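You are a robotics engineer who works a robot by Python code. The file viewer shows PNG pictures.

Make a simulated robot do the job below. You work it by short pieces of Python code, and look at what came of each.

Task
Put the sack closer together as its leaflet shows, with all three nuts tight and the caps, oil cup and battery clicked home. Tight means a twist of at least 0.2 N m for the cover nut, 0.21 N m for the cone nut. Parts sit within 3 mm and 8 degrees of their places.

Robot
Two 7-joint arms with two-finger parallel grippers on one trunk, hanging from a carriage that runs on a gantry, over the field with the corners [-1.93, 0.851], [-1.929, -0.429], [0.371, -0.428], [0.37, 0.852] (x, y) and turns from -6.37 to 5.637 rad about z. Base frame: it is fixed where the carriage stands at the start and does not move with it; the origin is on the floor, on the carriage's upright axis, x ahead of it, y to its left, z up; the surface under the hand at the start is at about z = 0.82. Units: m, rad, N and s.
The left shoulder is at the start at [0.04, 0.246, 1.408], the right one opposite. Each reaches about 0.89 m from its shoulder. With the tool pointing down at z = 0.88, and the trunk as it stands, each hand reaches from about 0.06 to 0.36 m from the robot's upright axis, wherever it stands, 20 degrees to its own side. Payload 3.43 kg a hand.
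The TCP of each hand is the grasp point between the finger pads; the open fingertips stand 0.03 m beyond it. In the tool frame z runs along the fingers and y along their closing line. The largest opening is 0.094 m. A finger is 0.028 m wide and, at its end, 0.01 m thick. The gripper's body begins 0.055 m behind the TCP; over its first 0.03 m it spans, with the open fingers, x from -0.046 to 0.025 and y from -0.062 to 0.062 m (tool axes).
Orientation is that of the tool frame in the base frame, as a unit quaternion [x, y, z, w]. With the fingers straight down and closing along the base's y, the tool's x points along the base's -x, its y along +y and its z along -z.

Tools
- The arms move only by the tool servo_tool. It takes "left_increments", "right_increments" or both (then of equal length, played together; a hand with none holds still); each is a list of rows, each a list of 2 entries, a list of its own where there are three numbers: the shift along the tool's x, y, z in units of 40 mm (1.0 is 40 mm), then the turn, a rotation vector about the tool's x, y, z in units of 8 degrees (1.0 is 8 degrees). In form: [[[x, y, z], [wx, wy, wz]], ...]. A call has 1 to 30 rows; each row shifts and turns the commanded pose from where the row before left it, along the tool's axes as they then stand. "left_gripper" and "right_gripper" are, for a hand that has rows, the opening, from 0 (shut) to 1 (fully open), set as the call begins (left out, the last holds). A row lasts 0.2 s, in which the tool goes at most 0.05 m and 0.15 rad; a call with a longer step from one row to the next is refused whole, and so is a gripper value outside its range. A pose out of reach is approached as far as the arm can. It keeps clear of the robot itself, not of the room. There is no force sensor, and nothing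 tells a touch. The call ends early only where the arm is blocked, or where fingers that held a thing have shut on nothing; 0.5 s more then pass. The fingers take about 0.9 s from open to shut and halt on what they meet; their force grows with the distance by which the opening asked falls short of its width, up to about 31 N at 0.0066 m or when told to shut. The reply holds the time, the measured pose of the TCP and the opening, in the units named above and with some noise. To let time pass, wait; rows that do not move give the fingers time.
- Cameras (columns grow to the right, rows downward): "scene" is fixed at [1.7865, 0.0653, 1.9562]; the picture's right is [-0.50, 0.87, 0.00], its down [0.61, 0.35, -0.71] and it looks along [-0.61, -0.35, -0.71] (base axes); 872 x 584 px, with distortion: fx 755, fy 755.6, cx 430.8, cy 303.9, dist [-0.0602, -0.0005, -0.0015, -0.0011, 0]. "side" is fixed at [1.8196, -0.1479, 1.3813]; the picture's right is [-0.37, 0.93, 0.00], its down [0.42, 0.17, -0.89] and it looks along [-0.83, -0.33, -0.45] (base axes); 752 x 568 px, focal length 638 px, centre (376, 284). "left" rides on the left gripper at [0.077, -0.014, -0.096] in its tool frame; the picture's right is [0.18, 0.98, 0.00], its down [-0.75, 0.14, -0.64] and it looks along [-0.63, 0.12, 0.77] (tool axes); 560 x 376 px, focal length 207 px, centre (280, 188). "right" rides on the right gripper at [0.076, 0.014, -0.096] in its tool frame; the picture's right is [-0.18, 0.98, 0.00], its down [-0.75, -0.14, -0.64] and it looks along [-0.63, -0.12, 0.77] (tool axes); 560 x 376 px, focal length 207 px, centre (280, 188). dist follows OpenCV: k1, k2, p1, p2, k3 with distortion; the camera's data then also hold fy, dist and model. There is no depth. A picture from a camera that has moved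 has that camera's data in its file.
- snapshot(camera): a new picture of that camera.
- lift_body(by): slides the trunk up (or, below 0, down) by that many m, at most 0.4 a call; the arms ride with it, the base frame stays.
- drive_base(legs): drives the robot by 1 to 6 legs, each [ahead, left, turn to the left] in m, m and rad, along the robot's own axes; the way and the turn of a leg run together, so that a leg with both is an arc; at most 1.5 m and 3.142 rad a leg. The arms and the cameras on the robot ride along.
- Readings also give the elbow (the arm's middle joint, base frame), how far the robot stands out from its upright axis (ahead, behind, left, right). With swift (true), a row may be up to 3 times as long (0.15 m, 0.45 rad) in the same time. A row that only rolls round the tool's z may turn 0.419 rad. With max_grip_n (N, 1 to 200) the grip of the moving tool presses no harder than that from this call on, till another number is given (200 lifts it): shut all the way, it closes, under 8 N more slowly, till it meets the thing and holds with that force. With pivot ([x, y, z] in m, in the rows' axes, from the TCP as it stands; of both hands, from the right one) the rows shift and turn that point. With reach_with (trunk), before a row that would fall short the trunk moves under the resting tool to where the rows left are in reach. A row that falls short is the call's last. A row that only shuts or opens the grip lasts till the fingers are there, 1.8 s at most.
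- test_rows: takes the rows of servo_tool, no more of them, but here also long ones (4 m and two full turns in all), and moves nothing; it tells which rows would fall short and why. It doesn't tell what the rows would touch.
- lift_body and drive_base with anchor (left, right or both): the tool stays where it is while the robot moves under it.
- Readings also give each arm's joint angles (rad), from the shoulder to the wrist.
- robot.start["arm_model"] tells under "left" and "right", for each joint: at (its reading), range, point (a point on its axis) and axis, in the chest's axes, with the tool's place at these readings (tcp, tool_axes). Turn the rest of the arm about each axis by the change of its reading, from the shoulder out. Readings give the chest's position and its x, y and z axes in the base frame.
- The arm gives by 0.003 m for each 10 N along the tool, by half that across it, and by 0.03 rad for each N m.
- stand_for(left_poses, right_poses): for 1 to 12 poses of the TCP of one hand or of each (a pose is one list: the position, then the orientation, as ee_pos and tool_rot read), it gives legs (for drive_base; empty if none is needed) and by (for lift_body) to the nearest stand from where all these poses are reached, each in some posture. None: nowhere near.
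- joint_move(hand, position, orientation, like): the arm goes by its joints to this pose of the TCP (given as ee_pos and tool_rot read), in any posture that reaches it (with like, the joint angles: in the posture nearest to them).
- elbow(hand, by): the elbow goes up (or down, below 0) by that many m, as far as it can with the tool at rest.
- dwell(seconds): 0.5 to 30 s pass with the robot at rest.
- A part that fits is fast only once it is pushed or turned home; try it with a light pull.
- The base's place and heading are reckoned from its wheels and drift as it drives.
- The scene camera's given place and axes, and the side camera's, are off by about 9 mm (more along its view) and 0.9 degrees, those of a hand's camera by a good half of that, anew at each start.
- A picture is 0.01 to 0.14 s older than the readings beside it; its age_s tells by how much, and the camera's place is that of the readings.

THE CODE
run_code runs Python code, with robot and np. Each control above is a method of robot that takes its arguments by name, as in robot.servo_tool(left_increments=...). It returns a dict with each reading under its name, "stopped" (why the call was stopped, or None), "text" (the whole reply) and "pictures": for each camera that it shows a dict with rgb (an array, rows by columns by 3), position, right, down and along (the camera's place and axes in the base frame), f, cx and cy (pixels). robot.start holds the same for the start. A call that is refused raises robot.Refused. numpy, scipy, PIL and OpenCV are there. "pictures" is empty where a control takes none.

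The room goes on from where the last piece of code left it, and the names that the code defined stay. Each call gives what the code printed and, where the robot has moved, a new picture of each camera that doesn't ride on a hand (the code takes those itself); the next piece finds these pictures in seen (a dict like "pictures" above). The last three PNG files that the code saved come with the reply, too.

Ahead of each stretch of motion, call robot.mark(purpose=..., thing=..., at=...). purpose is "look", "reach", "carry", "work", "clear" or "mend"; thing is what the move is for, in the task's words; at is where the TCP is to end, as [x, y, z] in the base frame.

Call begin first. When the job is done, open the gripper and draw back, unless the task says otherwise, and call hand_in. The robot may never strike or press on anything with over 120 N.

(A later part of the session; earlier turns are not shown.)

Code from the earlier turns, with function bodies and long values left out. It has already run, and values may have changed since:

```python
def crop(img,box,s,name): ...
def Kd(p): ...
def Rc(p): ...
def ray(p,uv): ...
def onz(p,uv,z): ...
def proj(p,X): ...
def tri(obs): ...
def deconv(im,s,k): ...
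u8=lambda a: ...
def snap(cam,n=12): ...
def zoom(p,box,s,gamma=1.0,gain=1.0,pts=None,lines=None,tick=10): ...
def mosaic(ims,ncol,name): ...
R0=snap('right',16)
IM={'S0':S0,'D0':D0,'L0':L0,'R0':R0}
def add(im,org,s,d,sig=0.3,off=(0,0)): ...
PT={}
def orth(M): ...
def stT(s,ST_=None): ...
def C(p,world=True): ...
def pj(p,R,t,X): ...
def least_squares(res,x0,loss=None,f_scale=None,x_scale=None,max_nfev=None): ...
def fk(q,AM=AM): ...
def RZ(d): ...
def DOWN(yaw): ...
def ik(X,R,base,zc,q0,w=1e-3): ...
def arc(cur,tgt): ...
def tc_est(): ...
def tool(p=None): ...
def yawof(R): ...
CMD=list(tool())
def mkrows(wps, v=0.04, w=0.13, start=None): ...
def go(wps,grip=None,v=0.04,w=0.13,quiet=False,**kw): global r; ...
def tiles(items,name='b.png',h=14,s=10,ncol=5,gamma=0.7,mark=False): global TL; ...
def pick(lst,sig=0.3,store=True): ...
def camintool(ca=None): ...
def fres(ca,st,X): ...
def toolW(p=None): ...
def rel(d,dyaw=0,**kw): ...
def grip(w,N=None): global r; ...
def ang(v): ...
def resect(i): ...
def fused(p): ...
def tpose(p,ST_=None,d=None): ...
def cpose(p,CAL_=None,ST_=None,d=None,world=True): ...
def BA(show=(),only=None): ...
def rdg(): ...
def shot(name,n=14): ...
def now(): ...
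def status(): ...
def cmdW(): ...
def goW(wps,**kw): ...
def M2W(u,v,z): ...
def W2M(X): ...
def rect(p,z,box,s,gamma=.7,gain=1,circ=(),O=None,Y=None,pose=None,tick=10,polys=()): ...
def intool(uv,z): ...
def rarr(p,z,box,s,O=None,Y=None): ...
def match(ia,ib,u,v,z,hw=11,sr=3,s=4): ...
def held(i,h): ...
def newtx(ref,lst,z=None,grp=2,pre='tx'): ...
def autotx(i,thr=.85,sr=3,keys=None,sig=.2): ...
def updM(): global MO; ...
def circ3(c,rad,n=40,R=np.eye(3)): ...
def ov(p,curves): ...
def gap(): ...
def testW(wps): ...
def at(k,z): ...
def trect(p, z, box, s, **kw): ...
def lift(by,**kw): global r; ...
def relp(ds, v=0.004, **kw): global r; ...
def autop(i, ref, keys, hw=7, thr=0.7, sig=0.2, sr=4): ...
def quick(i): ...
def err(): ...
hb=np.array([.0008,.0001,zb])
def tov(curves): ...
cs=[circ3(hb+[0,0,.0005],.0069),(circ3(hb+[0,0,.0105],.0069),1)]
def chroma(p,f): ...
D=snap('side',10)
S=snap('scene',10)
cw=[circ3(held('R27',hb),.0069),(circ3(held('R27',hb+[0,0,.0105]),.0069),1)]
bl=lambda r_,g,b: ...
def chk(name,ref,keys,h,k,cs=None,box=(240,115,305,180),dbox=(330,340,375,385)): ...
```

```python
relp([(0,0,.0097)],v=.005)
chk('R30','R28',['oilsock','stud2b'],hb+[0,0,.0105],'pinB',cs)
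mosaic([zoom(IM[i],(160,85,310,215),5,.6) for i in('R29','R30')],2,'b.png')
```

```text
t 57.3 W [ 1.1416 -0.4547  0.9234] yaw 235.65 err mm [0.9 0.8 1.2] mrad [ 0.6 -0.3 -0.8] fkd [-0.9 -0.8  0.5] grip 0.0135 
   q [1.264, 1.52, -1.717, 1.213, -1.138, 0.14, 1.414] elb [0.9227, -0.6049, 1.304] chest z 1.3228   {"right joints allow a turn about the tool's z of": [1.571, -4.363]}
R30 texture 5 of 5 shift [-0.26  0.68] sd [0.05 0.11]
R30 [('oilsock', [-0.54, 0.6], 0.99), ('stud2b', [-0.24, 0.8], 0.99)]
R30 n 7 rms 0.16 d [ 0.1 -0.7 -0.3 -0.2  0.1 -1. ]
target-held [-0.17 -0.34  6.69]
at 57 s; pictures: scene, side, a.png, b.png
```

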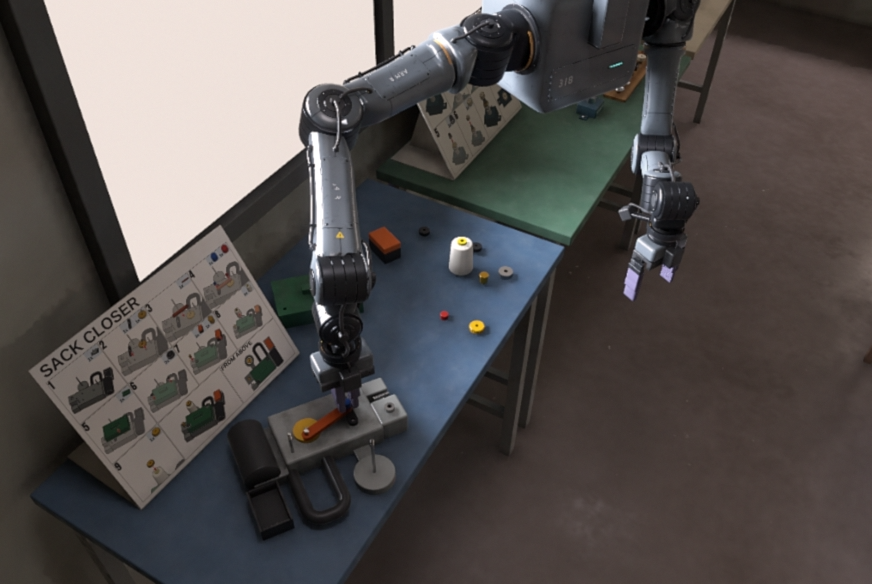

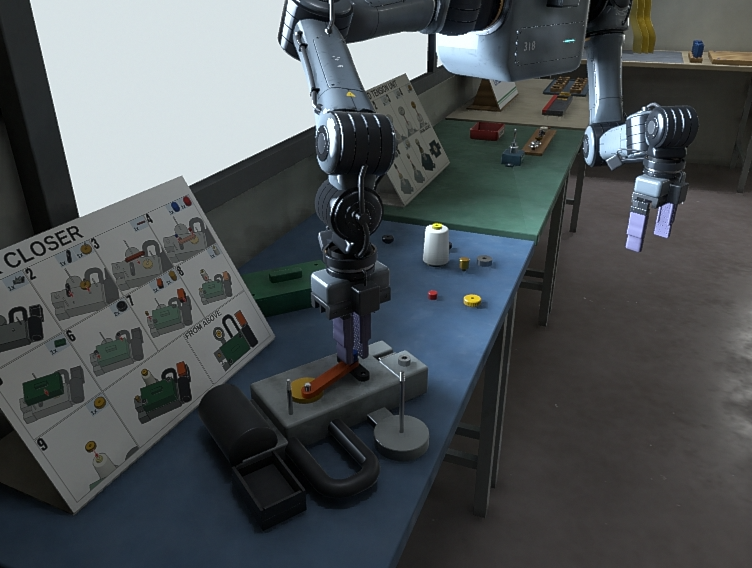

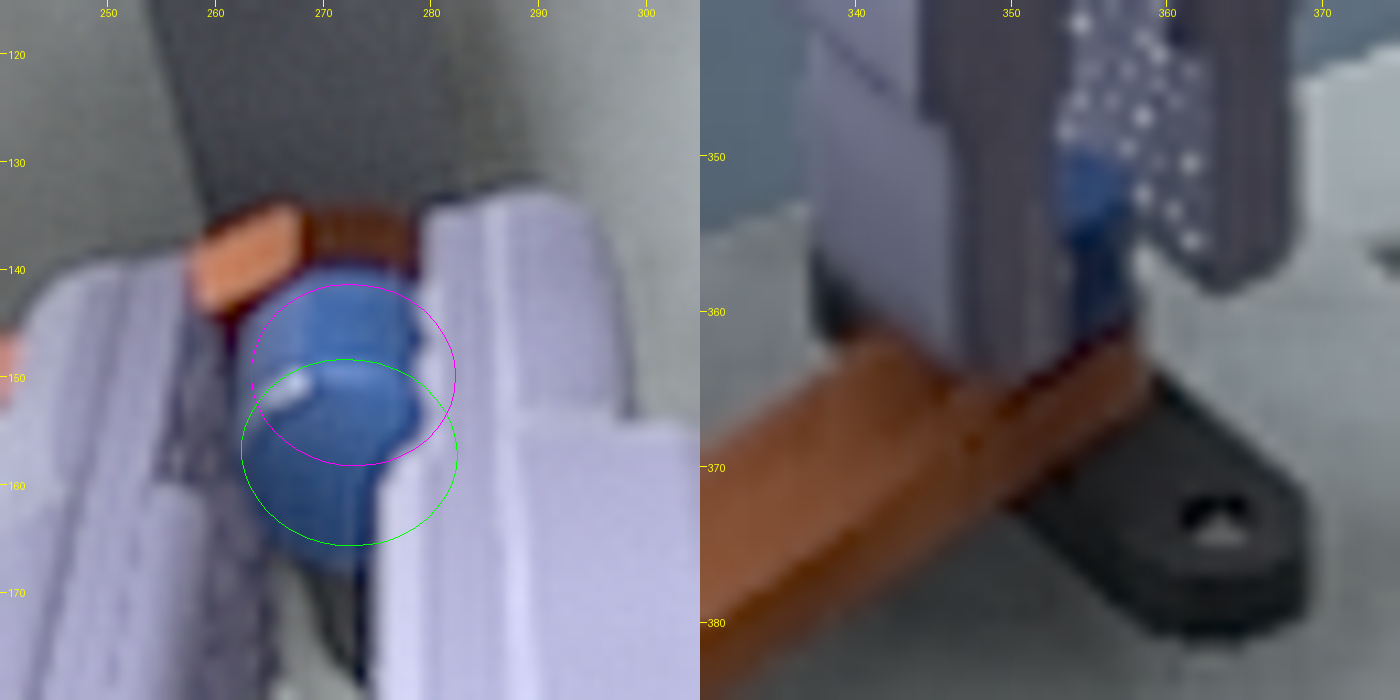

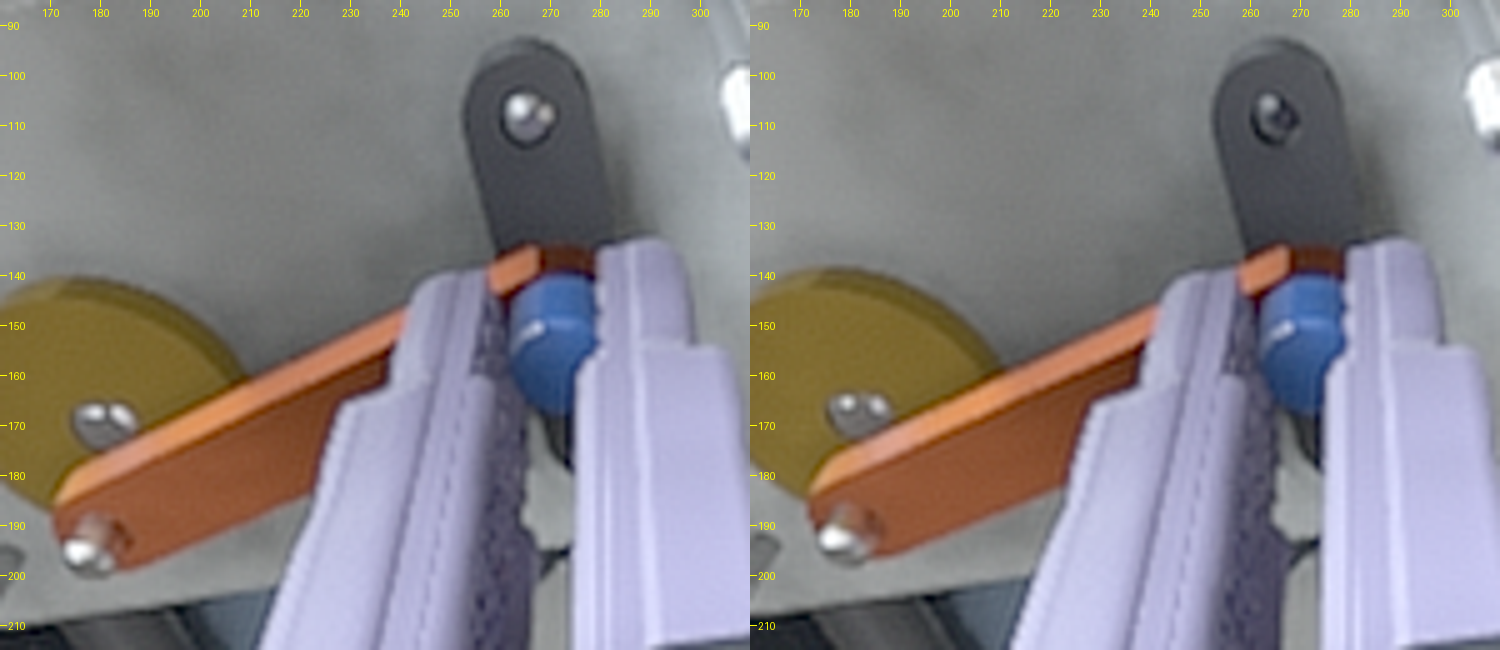

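```python
relp([(0,0,-.011)],v=.005)
p=shot('R31',8);autotx('R31',thr=.75);autop('R31','R28',['oilsock','stud2b']);quick('R31');print((PT['pinB']-held('R31',hb+[0,0,.0105]))*1e3)
robot.mark(purpose='clear',thing='blue cap',at=(CMD[0]+[0,0,.06]).tolist())
relp([(0,0,.008)],grip=0.036,v=.02)
p=shot('R32',8);autotx('R32',thr=.75);autop('R32','R28',['oilsock','stud2b','peg1','pinC']);quick('R32');zoom(p,(160,85,340,215),5,.6).save('c.png')
robot.mark(purpose='reach',thing='red cap',at=at('red',.855).tolist())
x=cmdW()[0]
goW([(at(x,.968),235.7),((1.04,-0.43,.965),235.7),((.84,-.44,.90),235.7),(at('red',.878),235.7)],v=.045)
p=shot('R33');zoom(p,(0,0,560,376),2.5,tick=20).save('a.png')
tiles([('R33',k) for k in('red','oil','ynut','grey')],mark=True,ncol=4,h=18)
```

```text
t 58.4 W [ 1.1415 -0.4551  0.9201] yaw 235.49 err mm [0.7 0.4 8.9] mrad [ 3.1  4.6 -3.7] fkd [-0.3 -1.1  0.2] grip 0.0137 
   q [1.251, 1.513, -1.719, 1.203, -1.127, 0.152, 1.415] elb [0.9258, -0.6002, 1.3006] chest z 1.3232   {"right joints allow a turn about the tool's z of": [1.571, -4.363]}
R31 texture 5 of 5 shift [-0.45  0.24] sd [0.13 0.08]
R31 [('oilsock', [-0.66, 0.3], 0.97), ('stud2b', [-0.42, 0.59], 0.97)]
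R31 n 7 rms 0.15 d [ 0.4 -0.4 -0.3 -0.1  0.2 -0.7]
[-0.193  -0.2449 10.0215]
t 59.2 W [ 1.1416 -0.4557  0.9194] yaw 235.98 err mm [ 0.9 -0.3  0.2] mrad [1.1 6.  4.9] fkd [ 0.2 -0.1  1. ] grip 0.0361 
   q [1.251, 1.511, -1.716, 1.197, -1.131, 0.152, 1.403] elb [0.9266, -0.6012, 1.3052] chest z 1.3228   {"right joints allow a turn about the tool's z of": [1.571, -4.363]}
R32 texture 5 of 5 shift [-0.57 -0.43] sd [0.13 0.08]
R32 [('oilsock', [-0.24, -0.62], 0.97), ('stud2b', [-0.79, -0.4], 0.98), ('peg1', [-0.62, -0.56], 0.97), ('pinC', [-0.52, -0.69], 0.94)]
R32 n 9 rms 0.3 d [ 0.6  0.2  0.3 -0.  -0.2 -1. ]
t 61.9 W [ 0.8039 -0.4423  0.8802] yaw 235.93 err mm [ 0.7 -0.2  2.2] mrad [ 0.5 -0.8  4. ] fkd [ 0.7 -0.2  0.3] grip 0.0361 
   q [1.208, 1.702, -2.059, 2.339, -0.857, -0.51, 2.117] elb [0.8981, -0.6606, 1.3155] chest z 1.3229   {"right joints allow a turn about the tool's z of": [0.873, -5.061]}
at 62 s; pictures: scene, side, c.png, a.png, b.png
```

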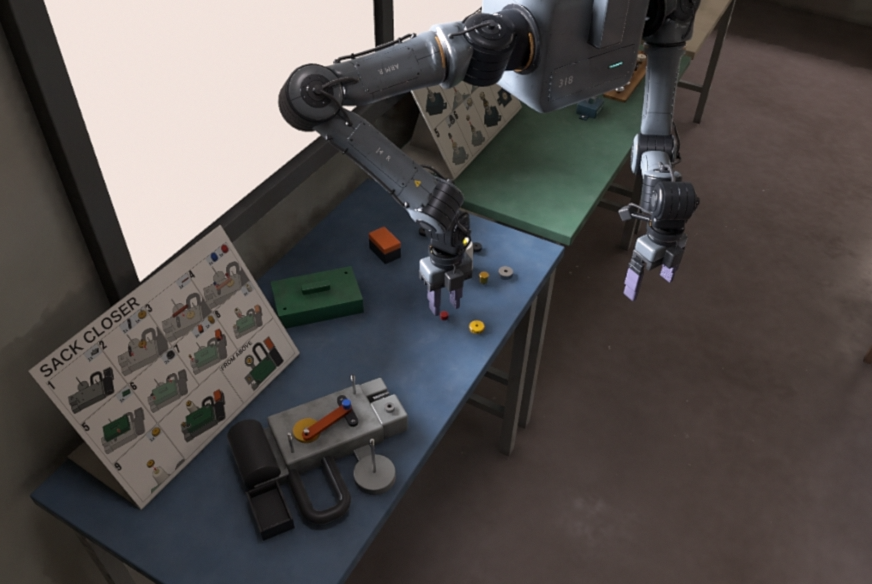

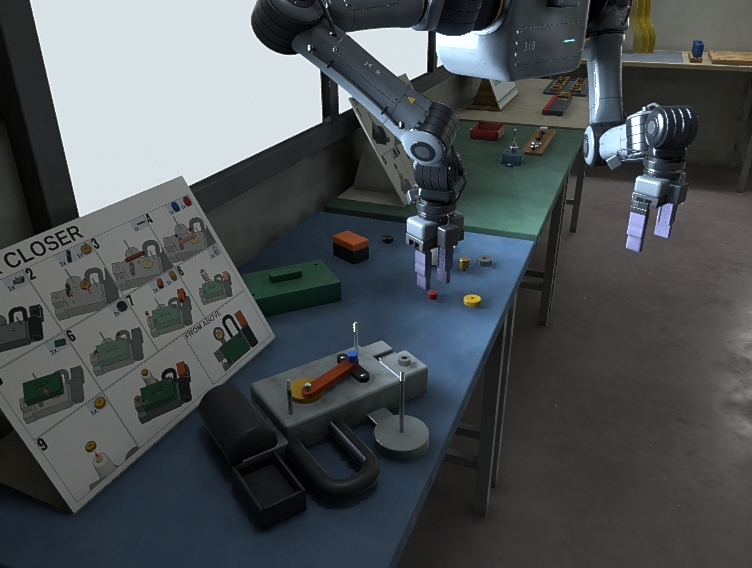

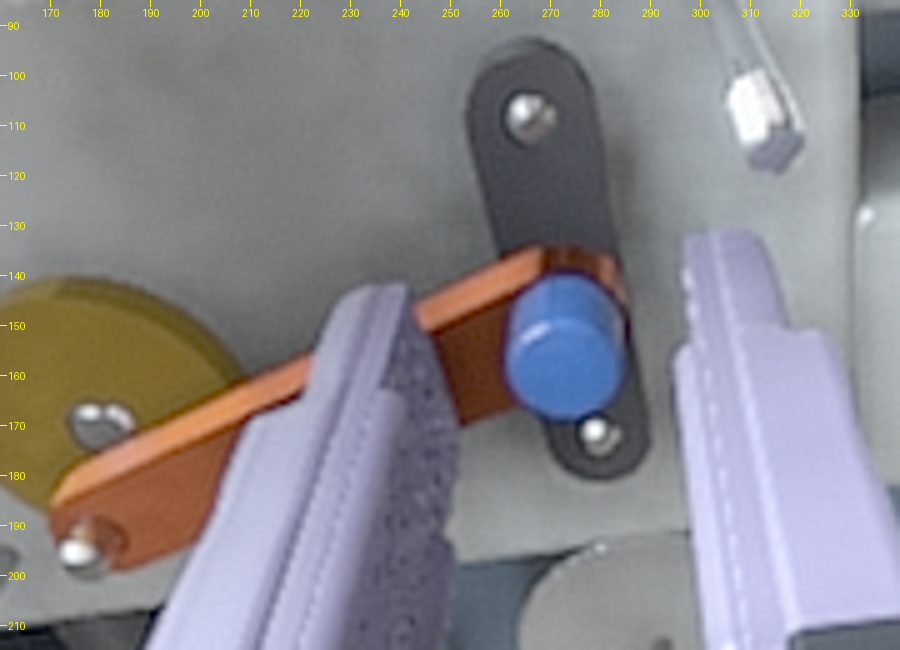

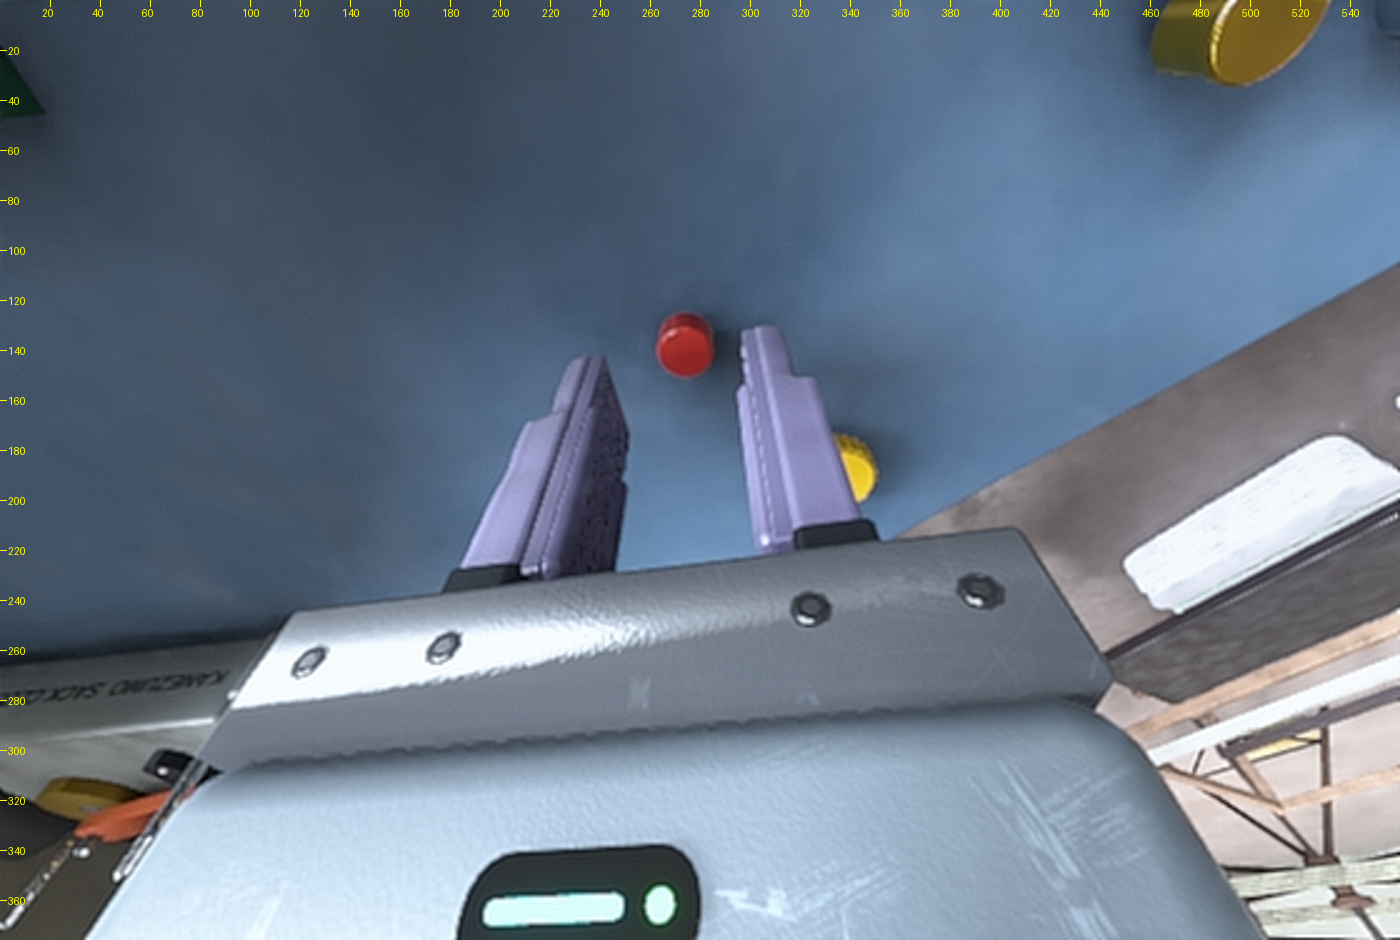

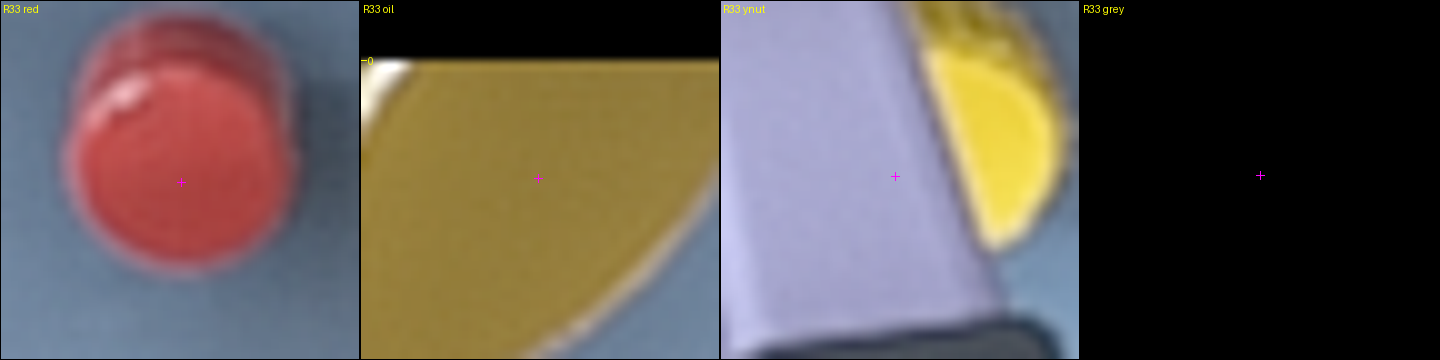

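```python
pick([(181,170,.25)]);quick('R33')
e=tpose(IM['R33'])[0]-cmdW()[0];print(e)
goW([(at('red',.8545)-.8*e,235.7)],v=.02)
grip(0)
p=shot('R34');zb=tpose(p)[0][2]-PT['red'][2];print(zb)
im1=trect(p,zb,(-14,-20,14,14),22,circ=[(0,0,9)],tick=2)
robot.mark(purpose='carry',thing='red cap',at=at('pinC',.92).tolist())
x=cmdW()[0]
goW([(x+[.004,0,.03],235.7),((1.04,-0.44,.975),222),(at('pinC',.972),210),(at(PT['pinC']-[.0008,0,0],.933),210)],v=.045)
p=shot('R35');autotx('R35',thr=.75);autop('R35','R14',['peg1','peg2','oilsock','stud2b','spinb']);zoom(p,(0,0,560,376),2.5,tick=20).save('a.png')
quick('R35')
tiles([('R35',k) for k in('peg1','peg2','oilsock','stud2b','spin','spinb','shaft')],mark=True,ncol=4,h=16)
mosaic([im1,trect(p,zb,(-14,-20,14,14),22,circ=[(0,0,9)],tick=2)],2,'c.png')
```

```text
R33 n 1 rms 0.07 d [ 0.5  0.5  0.4  0.2 -0.2 -0. ]
[0.0012 0.0004 0.0025]
t 62.9 W [ 0.8036 -0.4435  0.854 ] yaw 235.87 err mm [ 1.4 -1.   1.5] mrad [0.2 2.7 3. ] fkd [ 0.5 -0.3  0.6] grip 0.0361 
   q [1.162, 1.639, -2.105, 2.274, -0.747, -0.525, 2.077] elb [0.9048, -0.6465, 1.3089] chest z 1.3229   {"right joints allow a turn about the tool's z of": [0.873, -5.061]}
t 63.8 W [ 0.8042 -0.4434  0.854 ] yaw 235.87 err mm [ 1.9 -1.   1.6] mrad [0.3 2.7 3. ] fkd [ 2.1 -0.1  0.5] grip 0.0157 
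   q [1.162, 1.639, -2.105, 2.274, -0.747, -0.525, 2.077] elb [0.9048, -0.6465, 1.3089] chest z 1.323   {"right joints allow a turn about the tool's z of": [0.873, -5.061]}
0.022699419223752515
t 66.9 W [ 1.2259 -0.4845  0.9345] yaw 210.07 err mm [ 2.4 -1.4  1.5] mrad [1.8 3.2 1.1] fkd [1.5 0.1 1. ] grip 0.0157 
   q [1.325, 1.194, -1.976, 0.461, -1.169, 0.513, 1.529] elb [0.942, -0.4997, 1.276] chest z 1.3235   {"right joints allow a turn about the tool's z of": [1.571, -4.712]}
R35 texture 3 of 3 shift [ 0.66 -0.14] sd [0.08 0.03]
R35 [('peg1', [3.37, -0.92], 0.23), ('peg2', [0.2, 0.54], 0.97), ('oilsock', None, 0.0), ('stud2b', None, 0.0), ('spinb', [0.38, -0.04], 0.98)]
R35 n 5 rms 0.22 d [-0.3  0.4 -0.4  0.  -0.  -0.5]
at 67 s; pictures: scene, side, a.png, b.png, c.png
```

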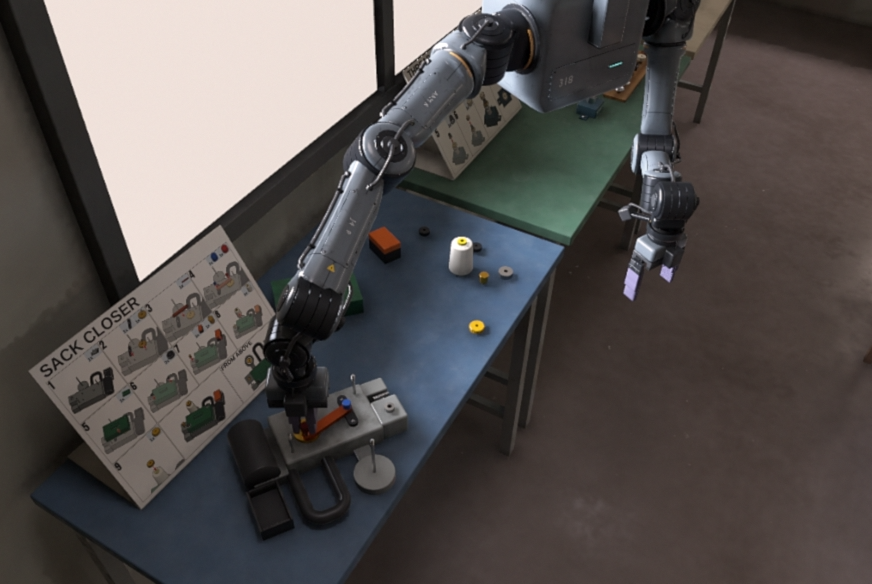

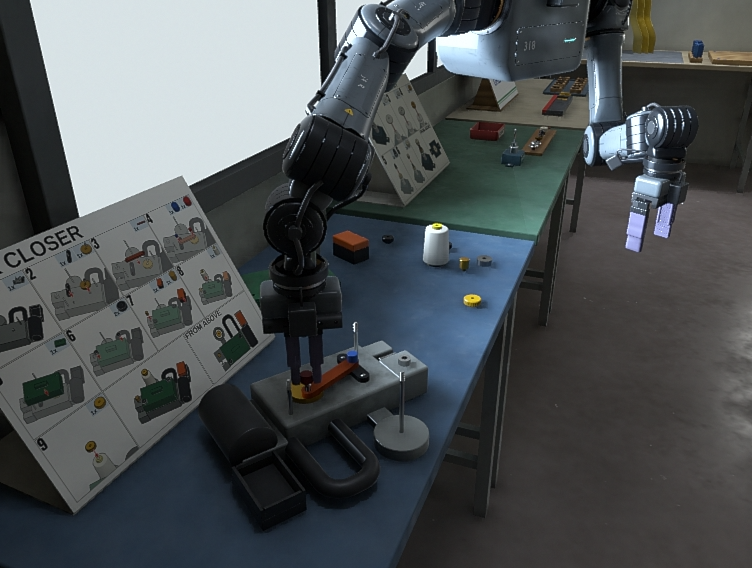

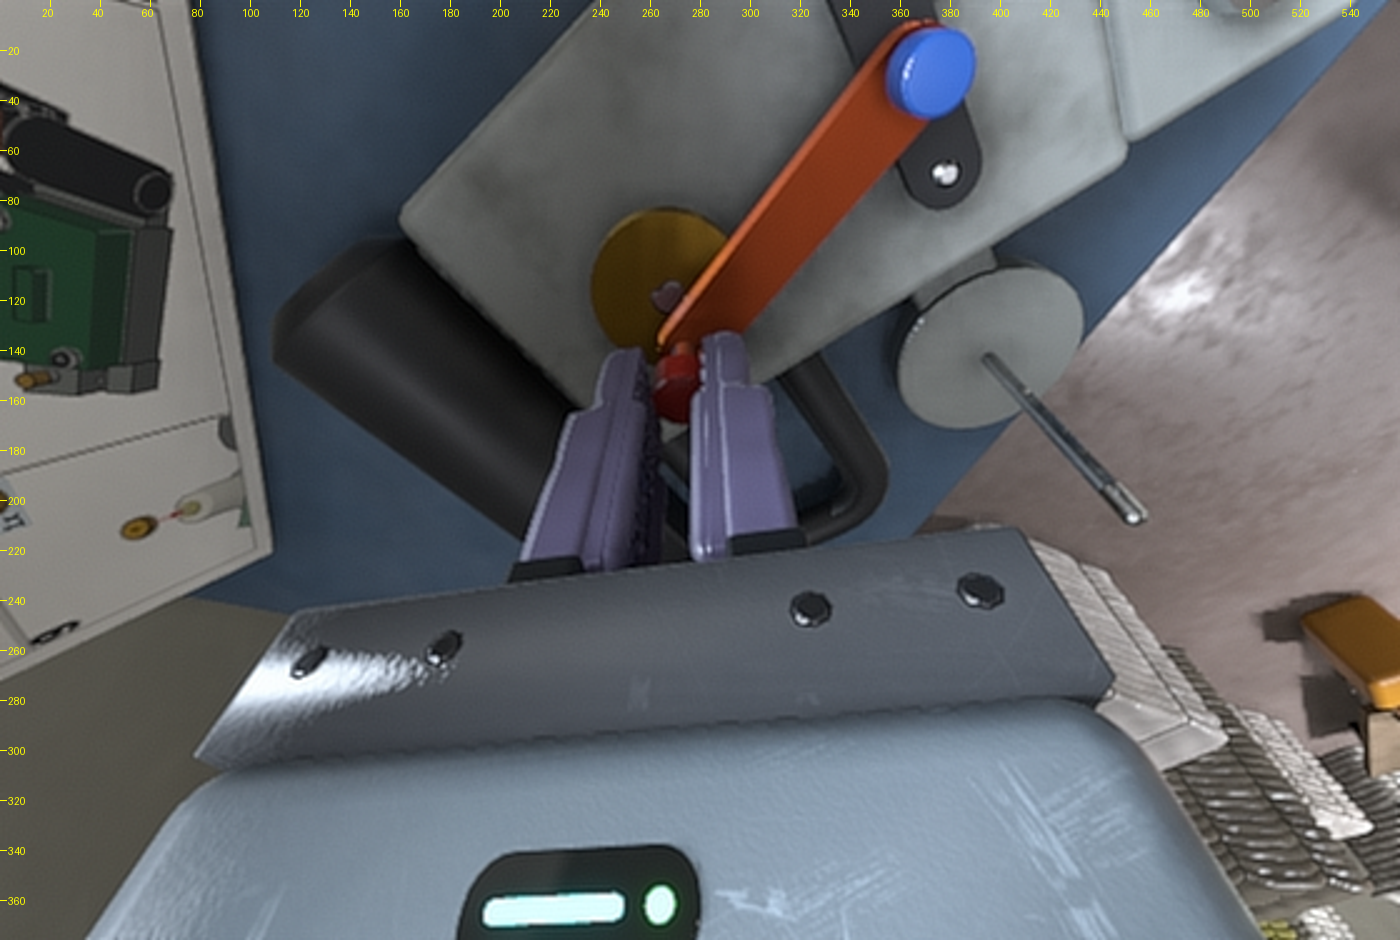

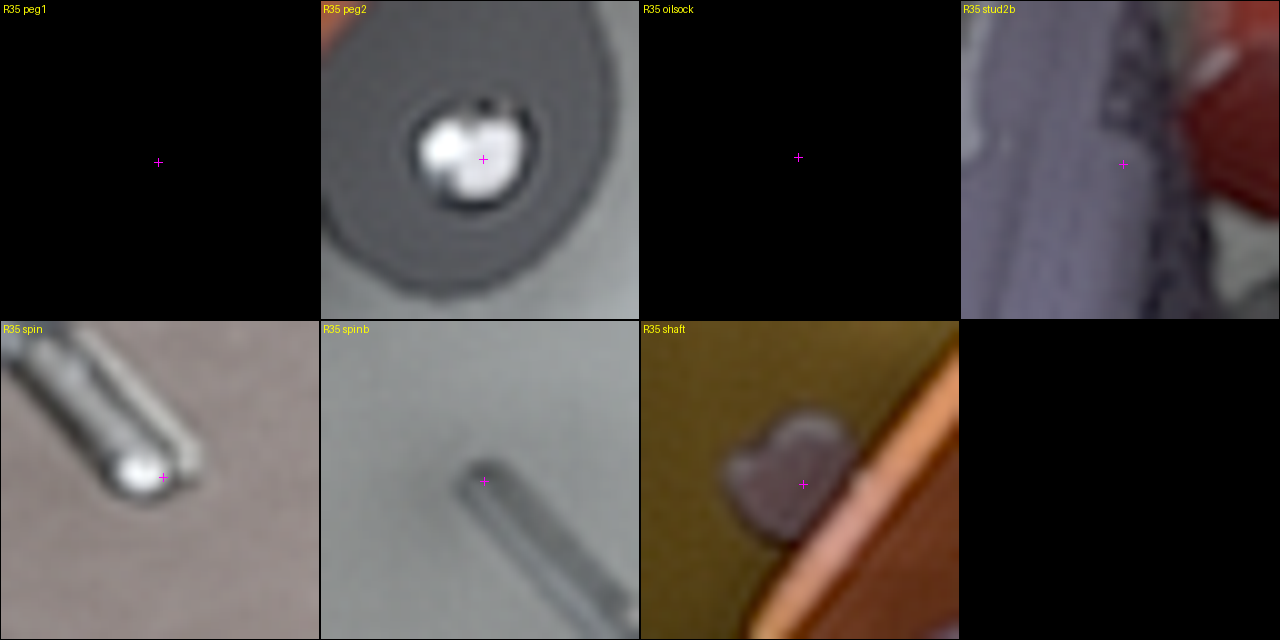

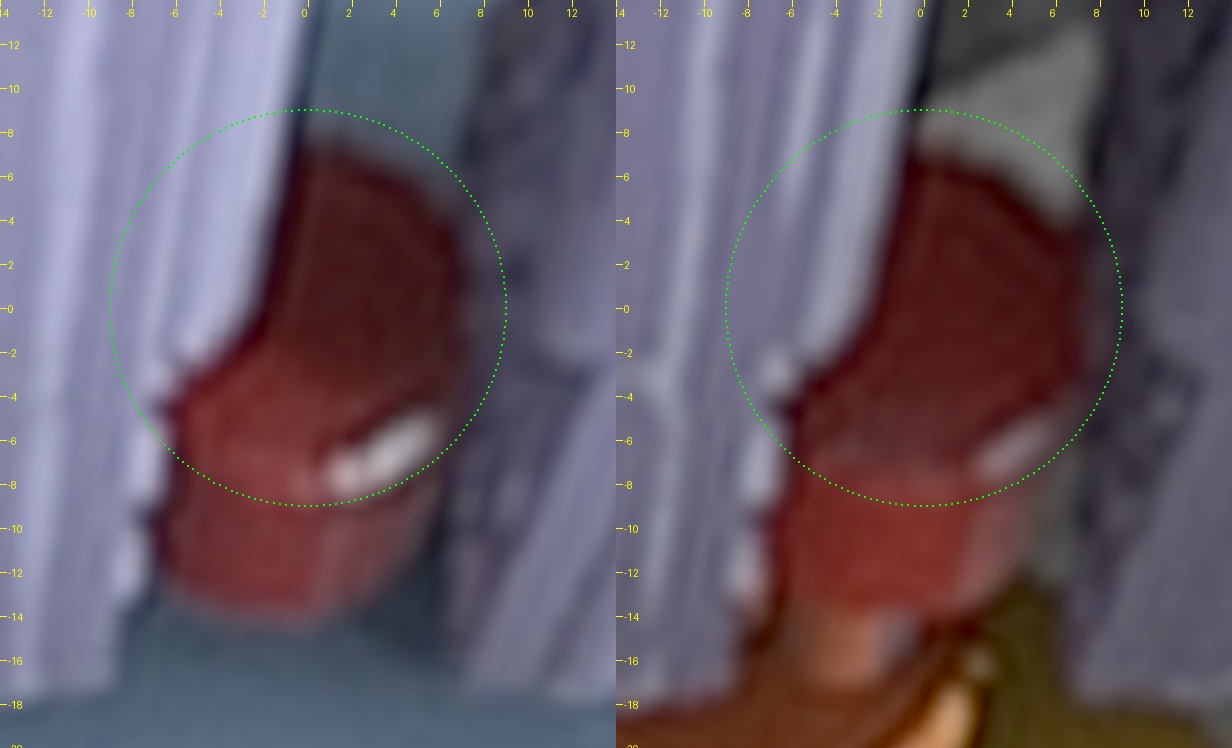

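```python
pick([(793,478,.5),(164,478,.5)]);quick('R35')
hb=np.array([.0006,.0003,.0229]);print((PT['pinC']-held('R35',hb+[0,0,.0108]))*1e3)
D=snap('side',10);D['stand']=0;p=IM['R35']
cw=[(circ3(held('R35',hb),.0082),0),(circ3(held('R35',hb+[0,0,.0108]),.0082),0),(circ3(at('pinC',.885),.0038),2),(circ3(at('pinC',.885),.0088),1)]
mosaic([zoom(D,(288,362,328,402),18,.6,lines=ov(D,cw)),zoom(p,(245,115,305,175),12,.6,lines=ov(p,cw))],2,'a.png')
```

```text
R35 n 7 rms 0.38 d [-0.3  0.4 -0.4 -0.2  0.  -0.6]
[-0.5132  0.9063 -6.5322]
at 67 s; pictures: a.png
```

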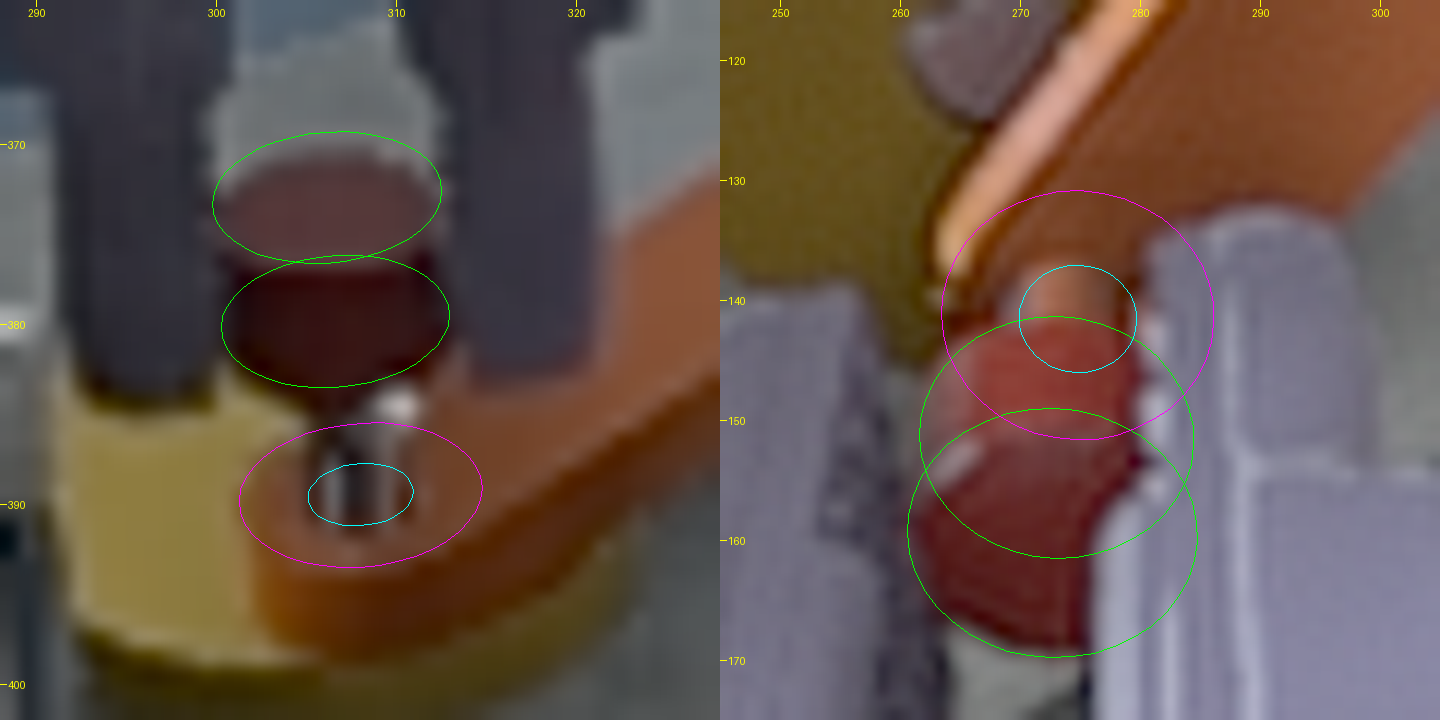

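```python
robot.mark(purpose='work',thing='red cap',at=at('pinC',.919).tolist())
relp([(-.0003,.0006,-.003),(0,0,-.009)],v=.005)
cs=[circ3(hb+[0,0,.0005],.0082),(circ3(hb+[0,0,.0108],.0082),1)]
chk('R36','R35',['peg2','spinb','shaft'],hb+[0,0,.0108],'pinC',cs,dbox=(283,362,333,412))
```

```text
t 68.1 W [ 1.2248 -0.4837  0.9223] yaw 210.07 err mm [ 1.7 -1.2  1.3] mrad [1.8 3.  1.2] fkd [ 1.7 -0.1  0.8] grip 0.0157 
   q [1.281, 1.176, -1.972, 0.443, -1.136, 0.538, 1.548] elb [0.9383, -0.4957, 1.2668] chest z 1.3234   {"right joints allow a turn about the tool's z of": [1.571, -4.887]}
R36 texture 3 of 3 shift [0.79 0.14] sd [0.1  0.22]
R36 [('peg2', [0.43, 0.14], 0.99), ('spinb', [0.26, 0.59], 0.98), ('shaft', [1.06, 0.42], 0.97)]
R36 n 6 rms 0.46 d [-0.5  0.3 -0.4 -0.5 -0.1 -1.7]
target-held [0.65 0.32 5.66]
at 68 s; pictures: scene, side, a.png
```

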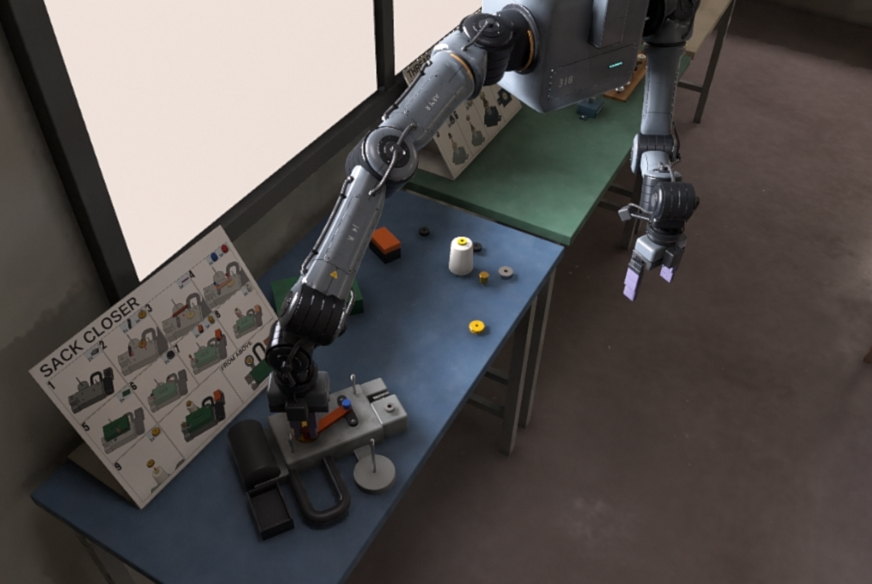

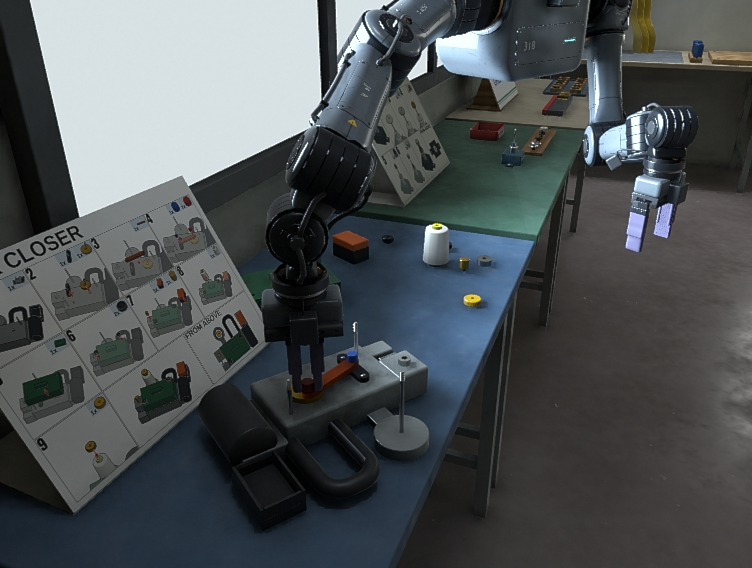

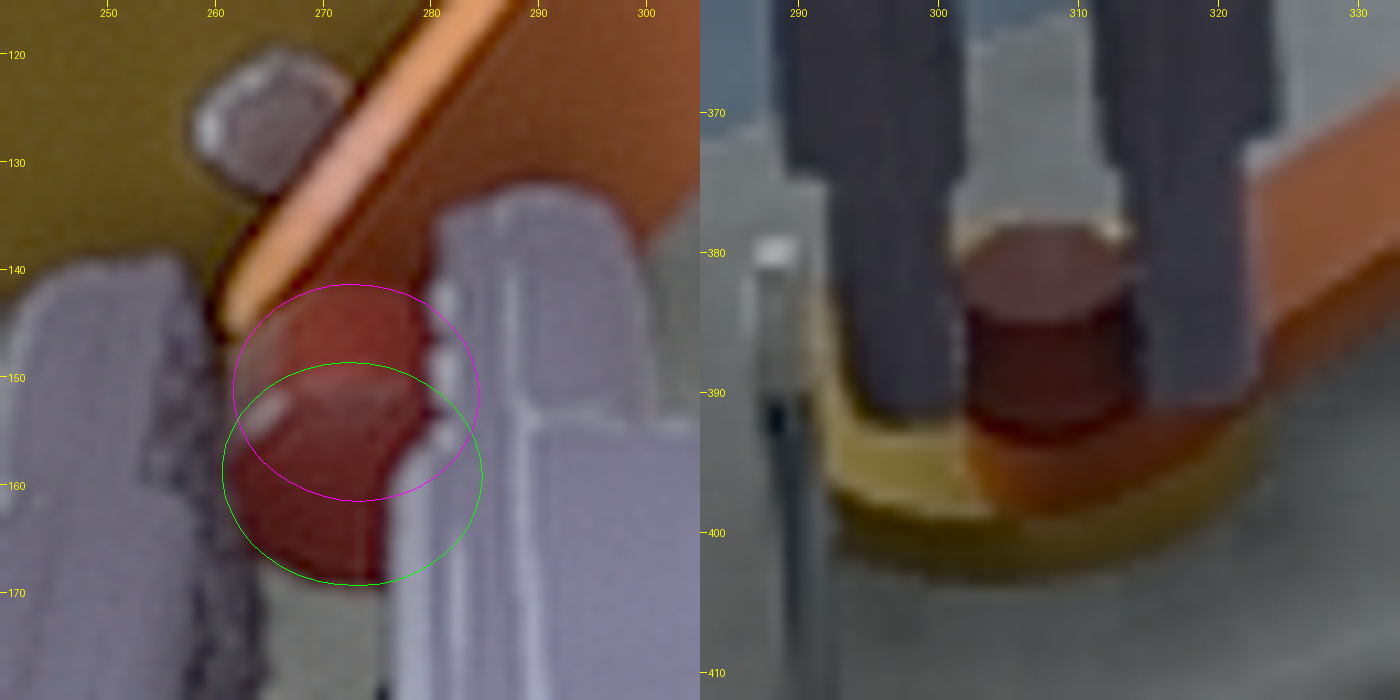

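```python
relp([(0,0,-.011)],v=.005)
p=shot('R37',10);autotx('R37',thr=.75);autop('R37','R36',['peg2','spinb']);quick('R37');print((PT['pinC']-held('R37',hb+[0,0,.0108]))*1e3)
Da=snap('side',8)
over=(tpose(p)[0]-cmdW()[0])[2]-.0012;print('over',over)
relp([(0,0,over+.0028)],v=.005)
p=shot('R38',10);autotx('R38',thr=.75);autop('R38','R36',['peg2','spinb']);quick('R38');print((PT['pinC']-held('R38',hb+[0,0,.0108]))*1e3)
Db=snap('side',8)
mosaic([zoom(IM[i],(225,90,315,180),7,.6) for i in('R37','R38')]+[zoom(d,(283,362,333,412),12.6,.6) for d in(Da,Db)],2,'a.png')
```

```text
t 69.2 W [ 1.2252 -0.4827  0.919 ] yaw 209.78 err mm [ 2.  -0.2  9. ] mrad [ 3.3  5.  -3.8] fkd [ 1.1 -0.   0.2] grip 0.0159 
   q [1.262, 1.157, -1.986, 0.415, -1.122, 0.571, 1.557] elb [0.9406, -0.4924, 1.2615] chest z 1.3233   {"right joints allow a turn about the tool's z of": [1.571, -4.887]}
R37 texture 3 of 3 shift [-0.14  0.63] sd [0.02 0.12]
R37 [('peg2', [-0.66, 0.68], 0.99), ('spinb', [-0.51, 1.12], 0.94)]
R37 n 5 rms 0.29 d [ 0.  -0.7 -0.6 -0.5 -0.2 -0.5]
[-0.1047  0.1956  9.1882]
over 0.007204046268726373
t 70.2 W [ 1.2246 -0.4836  0.9196] yaw 209.99 err mm [ 1.5 -1.1 -0.4] mrad [ 0.6  1.4 -0.2] fkd [ 0.4 -0.8  2.7] grip 0.0154 
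   q [1.271, 1.168, -1.972, 0.429, -1.131, 0.546, 1.548] elb [0.9408, -0.4942, 1.2642] chest z 1.3236   {"right joints allow a turn about the tool's z of": [1.571, -4.887]}
R38 texture 3 of 3 shift [-0.05 -0.44] sd [0.05 0.14]
R38 [('peg2', [0.03, -0.63], 1.0), ('spinb', [0.01, -0.74], 0.99)]
R38 n 5 rms 0.18 d [ 0.4  0.4 -0.1 -0.  -0.2 -0.4]
[-0.0346  0.1429  8.1665]
at 70 s; pictures: scene, side, a.png
```

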